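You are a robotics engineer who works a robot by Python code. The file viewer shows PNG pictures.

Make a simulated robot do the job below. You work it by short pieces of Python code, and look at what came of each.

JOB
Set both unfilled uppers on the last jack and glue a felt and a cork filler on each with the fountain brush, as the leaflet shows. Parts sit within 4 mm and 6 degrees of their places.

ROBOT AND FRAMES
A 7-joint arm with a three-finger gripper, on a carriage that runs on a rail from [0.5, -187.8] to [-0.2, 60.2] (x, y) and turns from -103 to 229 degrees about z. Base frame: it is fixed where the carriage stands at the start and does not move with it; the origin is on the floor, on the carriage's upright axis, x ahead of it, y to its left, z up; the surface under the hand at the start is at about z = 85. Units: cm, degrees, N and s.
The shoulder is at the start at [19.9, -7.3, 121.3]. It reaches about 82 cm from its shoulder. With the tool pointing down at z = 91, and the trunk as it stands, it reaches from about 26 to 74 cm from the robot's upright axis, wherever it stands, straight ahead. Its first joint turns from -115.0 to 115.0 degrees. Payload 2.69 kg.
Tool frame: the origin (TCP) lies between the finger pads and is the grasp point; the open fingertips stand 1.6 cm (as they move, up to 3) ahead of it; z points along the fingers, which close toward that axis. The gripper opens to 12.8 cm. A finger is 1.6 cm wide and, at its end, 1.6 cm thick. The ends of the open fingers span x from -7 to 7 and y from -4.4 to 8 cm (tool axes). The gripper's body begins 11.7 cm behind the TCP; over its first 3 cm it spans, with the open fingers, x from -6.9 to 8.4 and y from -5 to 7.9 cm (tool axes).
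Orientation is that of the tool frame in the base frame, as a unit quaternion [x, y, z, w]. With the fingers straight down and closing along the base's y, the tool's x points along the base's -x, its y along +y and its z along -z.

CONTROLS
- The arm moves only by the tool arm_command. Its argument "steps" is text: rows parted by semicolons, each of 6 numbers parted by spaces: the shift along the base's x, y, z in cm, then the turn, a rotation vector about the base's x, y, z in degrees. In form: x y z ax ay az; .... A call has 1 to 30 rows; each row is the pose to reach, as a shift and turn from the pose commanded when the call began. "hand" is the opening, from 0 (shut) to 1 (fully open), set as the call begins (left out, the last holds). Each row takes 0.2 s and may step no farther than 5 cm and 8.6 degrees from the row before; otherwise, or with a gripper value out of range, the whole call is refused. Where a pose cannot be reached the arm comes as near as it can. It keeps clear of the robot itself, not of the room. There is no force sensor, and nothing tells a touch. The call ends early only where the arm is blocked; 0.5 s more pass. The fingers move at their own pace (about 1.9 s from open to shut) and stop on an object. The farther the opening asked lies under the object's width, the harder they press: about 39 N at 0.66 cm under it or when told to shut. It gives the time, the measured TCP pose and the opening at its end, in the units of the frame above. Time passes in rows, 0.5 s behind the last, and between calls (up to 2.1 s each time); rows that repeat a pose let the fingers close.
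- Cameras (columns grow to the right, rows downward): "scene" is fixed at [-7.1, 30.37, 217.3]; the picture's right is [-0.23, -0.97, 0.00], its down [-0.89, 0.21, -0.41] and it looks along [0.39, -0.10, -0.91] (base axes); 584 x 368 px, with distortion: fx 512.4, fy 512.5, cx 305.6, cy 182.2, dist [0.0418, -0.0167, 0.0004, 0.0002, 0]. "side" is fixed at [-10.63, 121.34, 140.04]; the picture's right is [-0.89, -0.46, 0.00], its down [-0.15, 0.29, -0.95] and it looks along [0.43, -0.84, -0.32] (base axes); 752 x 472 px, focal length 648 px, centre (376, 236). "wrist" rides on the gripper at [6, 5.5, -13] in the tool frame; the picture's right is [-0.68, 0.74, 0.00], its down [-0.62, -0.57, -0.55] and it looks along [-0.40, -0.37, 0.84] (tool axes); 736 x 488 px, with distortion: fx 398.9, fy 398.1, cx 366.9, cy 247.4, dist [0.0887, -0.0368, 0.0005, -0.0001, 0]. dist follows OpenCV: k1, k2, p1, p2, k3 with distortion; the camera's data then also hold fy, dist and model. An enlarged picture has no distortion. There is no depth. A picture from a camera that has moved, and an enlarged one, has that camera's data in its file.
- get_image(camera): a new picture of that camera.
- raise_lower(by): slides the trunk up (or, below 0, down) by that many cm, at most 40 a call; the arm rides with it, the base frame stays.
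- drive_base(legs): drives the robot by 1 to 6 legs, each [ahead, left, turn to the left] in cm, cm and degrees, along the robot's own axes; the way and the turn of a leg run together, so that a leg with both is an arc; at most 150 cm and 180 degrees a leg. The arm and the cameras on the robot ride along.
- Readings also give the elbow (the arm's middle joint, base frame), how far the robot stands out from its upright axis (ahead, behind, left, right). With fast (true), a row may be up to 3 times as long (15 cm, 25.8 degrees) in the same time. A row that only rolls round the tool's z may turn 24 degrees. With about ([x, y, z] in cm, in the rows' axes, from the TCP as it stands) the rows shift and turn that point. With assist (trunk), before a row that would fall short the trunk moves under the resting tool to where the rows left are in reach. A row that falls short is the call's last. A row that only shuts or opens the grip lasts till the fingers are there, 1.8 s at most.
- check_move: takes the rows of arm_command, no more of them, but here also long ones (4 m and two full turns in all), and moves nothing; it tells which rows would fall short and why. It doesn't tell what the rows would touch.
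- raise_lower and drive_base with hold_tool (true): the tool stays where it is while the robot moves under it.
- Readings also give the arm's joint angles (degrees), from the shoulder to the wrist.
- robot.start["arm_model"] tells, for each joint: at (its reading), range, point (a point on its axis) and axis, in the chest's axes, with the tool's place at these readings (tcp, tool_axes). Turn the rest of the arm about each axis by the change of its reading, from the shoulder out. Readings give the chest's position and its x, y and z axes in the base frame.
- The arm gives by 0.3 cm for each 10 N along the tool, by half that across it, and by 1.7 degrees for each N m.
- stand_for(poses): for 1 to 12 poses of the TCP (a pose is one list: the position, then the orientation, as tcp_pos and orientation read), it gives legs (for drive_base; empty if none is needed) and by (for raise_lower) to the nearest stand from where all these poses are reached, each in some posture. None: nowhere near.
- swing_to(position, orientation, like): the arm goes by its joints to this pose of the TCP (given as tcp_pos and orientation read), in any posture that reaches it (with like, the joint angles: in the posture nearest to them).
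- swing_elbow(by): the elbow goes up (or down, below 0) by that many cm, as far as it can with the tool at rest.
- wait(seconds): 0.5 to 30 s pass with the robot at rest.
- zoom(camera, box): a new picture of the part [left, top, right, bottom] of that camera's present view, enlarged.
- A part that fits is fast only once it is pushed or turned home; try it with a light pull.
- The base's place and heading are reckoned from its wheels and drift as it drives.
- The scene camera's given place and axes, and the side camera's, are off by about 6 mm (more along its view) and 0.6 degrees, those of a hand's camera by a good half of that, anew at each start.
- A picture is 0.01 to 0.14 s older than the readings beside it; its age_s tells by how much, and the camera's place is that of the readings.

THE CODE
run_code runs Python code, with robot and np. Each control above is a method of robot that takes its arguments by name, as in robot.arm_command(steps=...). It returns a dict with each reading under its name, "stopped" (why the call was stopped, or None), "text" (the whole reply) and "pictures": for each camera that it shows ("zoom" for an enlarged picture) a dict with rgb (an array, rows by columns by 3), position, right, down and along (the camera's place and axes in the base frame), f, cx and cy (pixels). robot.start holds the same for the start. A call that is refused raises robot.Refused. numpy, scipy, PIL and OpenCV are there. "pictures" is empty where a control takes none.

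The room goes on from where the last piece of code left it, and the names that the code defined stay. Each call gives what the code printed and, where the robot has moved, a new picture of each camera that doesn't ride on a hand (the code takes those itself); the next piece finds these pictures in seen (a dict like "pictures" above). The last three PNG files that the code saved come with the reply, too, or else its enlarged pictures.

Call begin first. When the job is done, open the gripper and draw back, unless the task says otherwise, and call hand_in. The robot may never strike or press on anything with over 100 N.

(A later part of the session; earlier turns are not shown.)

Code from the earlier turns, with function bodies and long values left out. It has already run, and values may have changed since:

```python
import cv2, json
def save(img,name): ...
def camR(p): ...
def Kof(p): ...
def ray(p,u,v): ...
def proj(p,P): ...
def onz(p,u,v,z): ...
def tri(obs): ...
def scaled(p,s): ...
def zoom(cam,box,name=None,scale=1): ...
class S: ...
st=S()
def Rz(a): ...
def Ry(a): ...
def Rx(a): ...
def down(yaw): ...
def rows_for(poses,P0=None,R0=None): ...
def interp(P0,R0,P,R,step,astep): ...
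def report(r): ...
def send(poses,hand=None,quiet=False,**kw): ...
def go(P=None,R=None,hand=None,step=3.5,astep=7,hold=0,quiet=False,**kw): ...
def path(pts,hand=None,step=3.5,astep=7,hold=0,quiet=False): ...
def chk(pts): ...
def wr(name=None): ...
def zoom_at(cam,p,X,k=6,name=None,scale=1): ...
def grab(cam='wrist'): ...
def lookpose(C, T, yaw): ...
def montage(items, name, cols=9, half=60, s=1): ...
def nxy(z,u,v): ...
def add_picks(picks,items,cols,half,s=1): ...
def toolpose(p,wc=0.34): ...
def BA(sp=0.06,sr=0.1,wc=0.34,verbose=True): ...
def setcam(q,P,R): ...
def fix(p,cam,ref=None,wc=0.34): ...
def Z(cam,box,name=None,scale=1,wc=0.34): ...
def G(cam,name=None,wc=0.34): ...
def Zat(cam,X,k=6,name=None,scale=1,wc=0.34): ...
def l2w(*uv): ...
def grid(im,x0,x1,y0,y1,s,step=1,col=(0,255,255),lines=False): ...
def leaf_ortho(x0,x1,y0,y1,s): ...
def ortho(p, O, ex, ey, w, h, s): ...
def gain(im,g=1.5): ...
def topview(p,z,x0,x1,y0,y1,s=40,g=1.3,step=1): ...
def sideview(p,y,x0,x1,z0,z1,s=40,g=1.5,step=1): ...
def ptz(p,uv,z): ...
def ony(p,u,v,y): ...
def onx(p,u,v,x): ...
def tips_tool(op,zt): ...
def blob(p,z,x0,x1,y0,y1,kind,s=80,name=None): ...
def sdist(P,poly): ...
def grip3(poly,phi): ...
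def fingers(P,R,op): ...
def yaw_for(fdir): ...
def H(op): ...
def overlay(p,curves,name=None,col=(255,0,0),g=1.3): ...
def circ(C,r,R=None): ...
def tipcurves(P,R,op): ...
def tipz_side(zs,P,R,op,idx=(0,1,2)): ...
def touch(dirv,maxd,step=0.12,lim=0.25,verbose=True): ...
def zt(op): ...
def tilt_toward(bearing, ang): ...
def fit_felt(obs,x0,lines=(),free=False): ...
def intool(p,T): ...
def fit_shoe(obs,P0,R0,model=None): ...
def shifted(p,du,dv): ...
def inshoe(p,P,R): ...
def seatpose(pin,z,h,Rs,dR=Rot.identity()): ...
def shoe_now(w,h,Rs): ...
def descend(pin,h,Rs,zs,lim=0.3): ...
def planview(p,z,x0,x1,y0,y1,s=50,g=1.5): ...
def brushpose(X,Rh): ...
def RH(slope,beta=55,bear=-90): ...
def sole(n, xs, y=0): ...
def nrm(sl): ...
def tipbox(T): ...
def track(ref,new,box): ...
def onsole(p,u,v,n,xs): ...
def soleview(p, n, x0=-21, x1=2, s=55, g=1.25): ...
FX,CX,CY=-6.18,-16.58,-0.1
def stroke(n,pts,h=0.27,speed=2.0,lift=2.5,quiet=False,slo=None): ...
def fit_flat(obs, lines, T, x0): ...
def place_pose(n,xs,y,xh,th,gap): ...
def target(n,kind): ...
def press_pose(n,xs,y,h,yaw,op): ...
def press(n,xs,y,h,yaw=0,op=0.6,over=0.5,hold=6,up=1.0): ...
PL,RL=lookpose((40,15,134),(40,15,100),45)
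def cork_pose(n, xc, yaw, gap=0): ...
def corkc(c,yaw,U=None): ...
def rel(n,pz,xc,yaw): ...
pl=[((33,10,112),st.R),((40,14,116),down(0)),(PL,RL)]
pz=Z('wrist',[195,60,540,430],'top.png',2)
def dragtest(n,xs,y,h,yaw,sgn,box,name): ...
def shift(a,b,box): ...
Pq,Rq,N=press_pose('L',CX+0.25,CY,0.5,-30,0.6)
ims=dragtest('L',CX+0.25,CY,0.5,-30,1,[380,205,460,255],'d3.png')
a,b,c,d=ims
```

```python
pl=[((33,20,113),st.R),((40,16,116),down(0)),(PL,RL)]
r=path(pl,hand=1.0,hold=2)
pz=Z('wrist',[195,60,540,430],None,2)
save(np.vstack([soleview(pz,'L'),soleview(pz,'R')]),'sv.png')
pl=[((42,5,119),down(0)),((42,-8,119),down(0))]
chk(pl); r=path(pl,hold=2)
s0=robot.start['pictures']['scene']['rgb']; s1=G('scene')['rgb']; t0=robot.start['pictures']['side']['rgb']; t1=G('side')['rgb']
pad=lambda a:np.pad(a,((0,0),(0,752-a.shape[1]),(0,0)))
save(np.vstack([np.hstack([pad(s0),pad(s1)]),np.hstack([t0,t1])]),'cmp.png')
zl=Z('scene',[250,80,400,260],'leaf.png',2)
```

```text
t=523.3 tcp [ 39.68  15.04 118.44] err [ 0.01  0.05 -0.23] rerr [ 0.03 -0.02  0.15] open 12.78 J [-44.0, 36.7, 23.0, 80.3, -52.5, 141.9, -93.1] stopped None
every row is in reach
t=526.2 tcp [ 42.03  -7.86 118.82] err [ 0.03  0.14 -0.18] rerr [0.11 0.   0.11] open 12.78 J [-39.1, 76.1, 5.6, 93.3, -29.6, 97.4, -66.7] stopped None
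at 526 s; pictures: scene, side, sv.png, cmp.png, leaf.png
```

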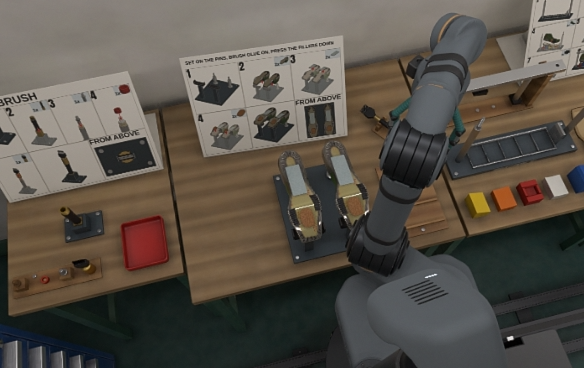

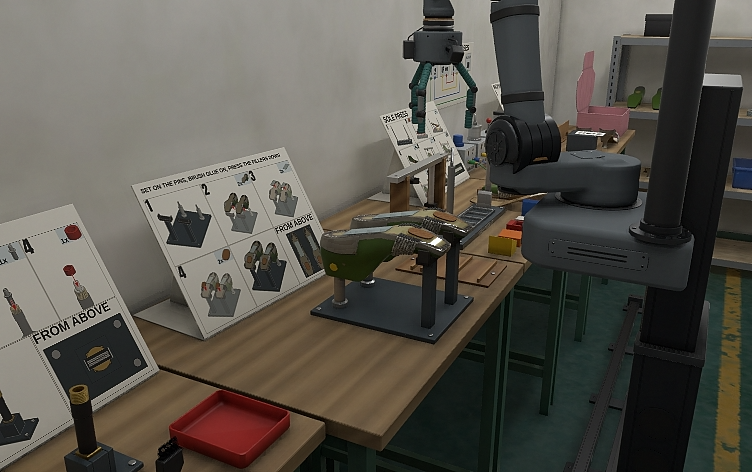

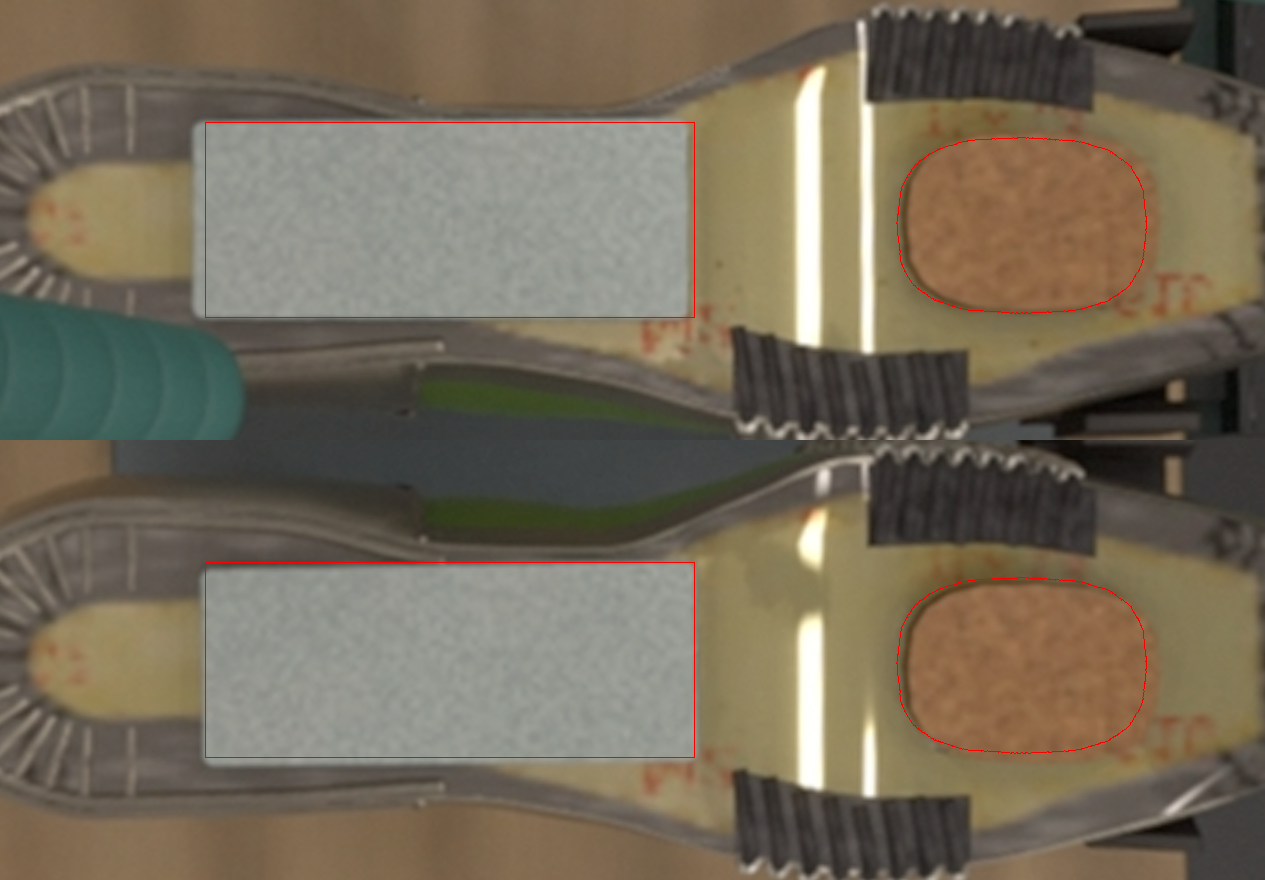

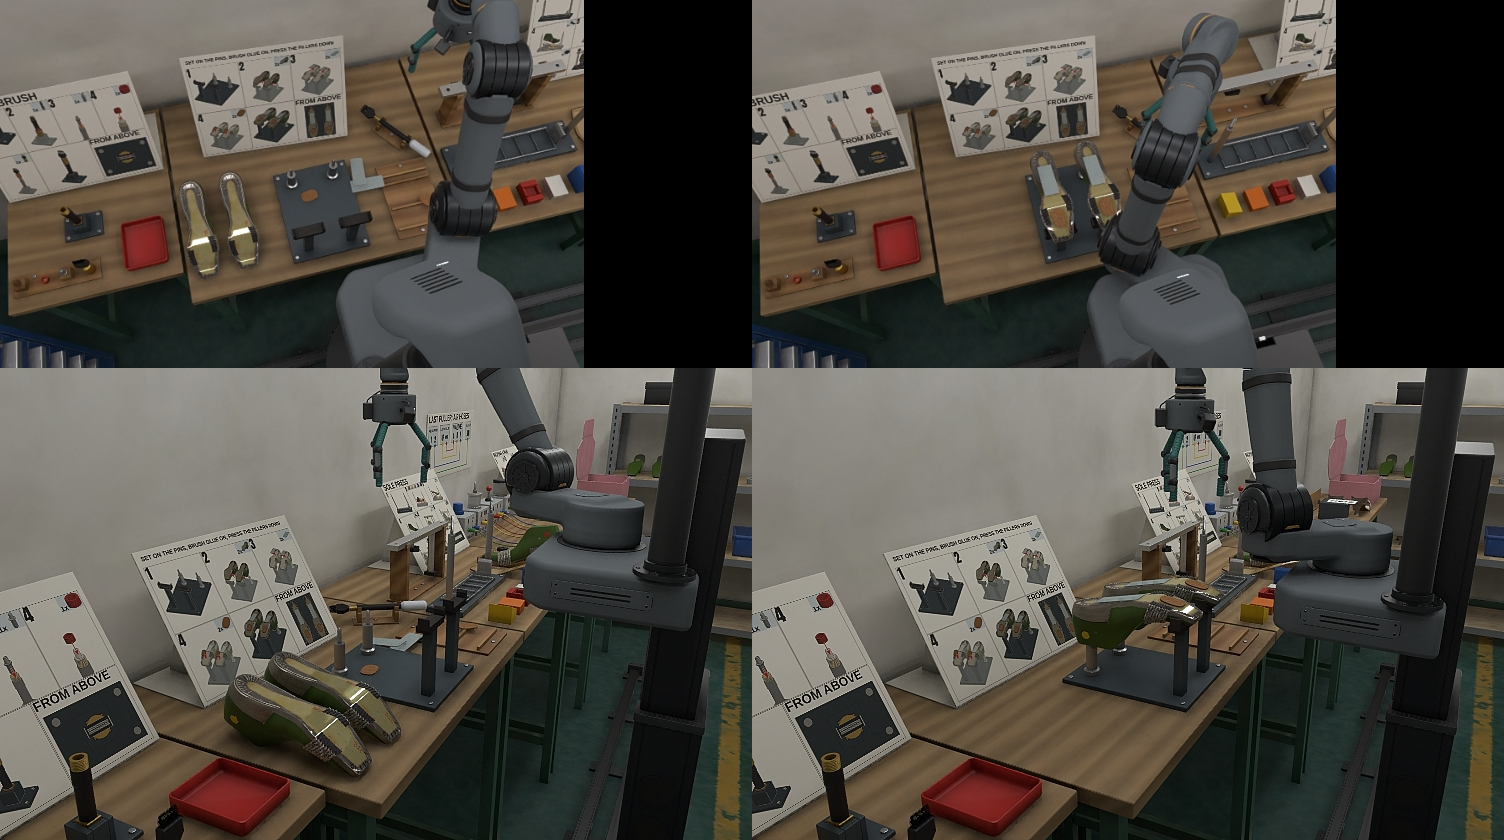

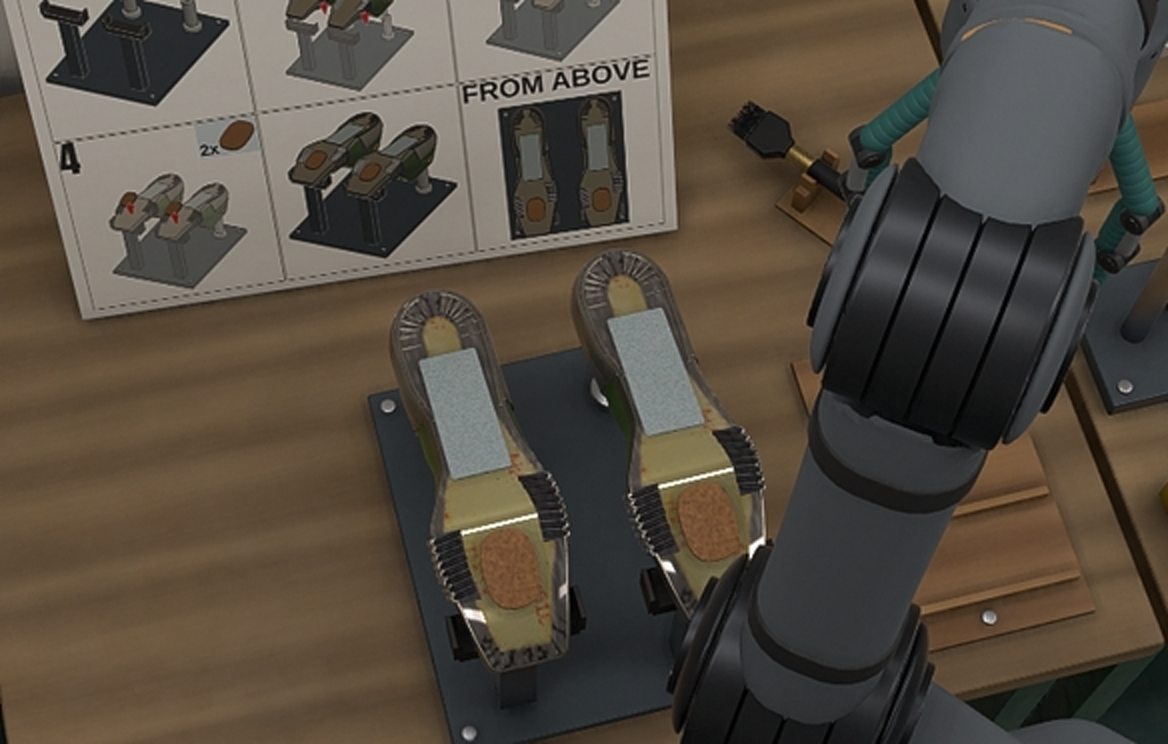

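Request:
hand_in()

```text
Handed in.
```

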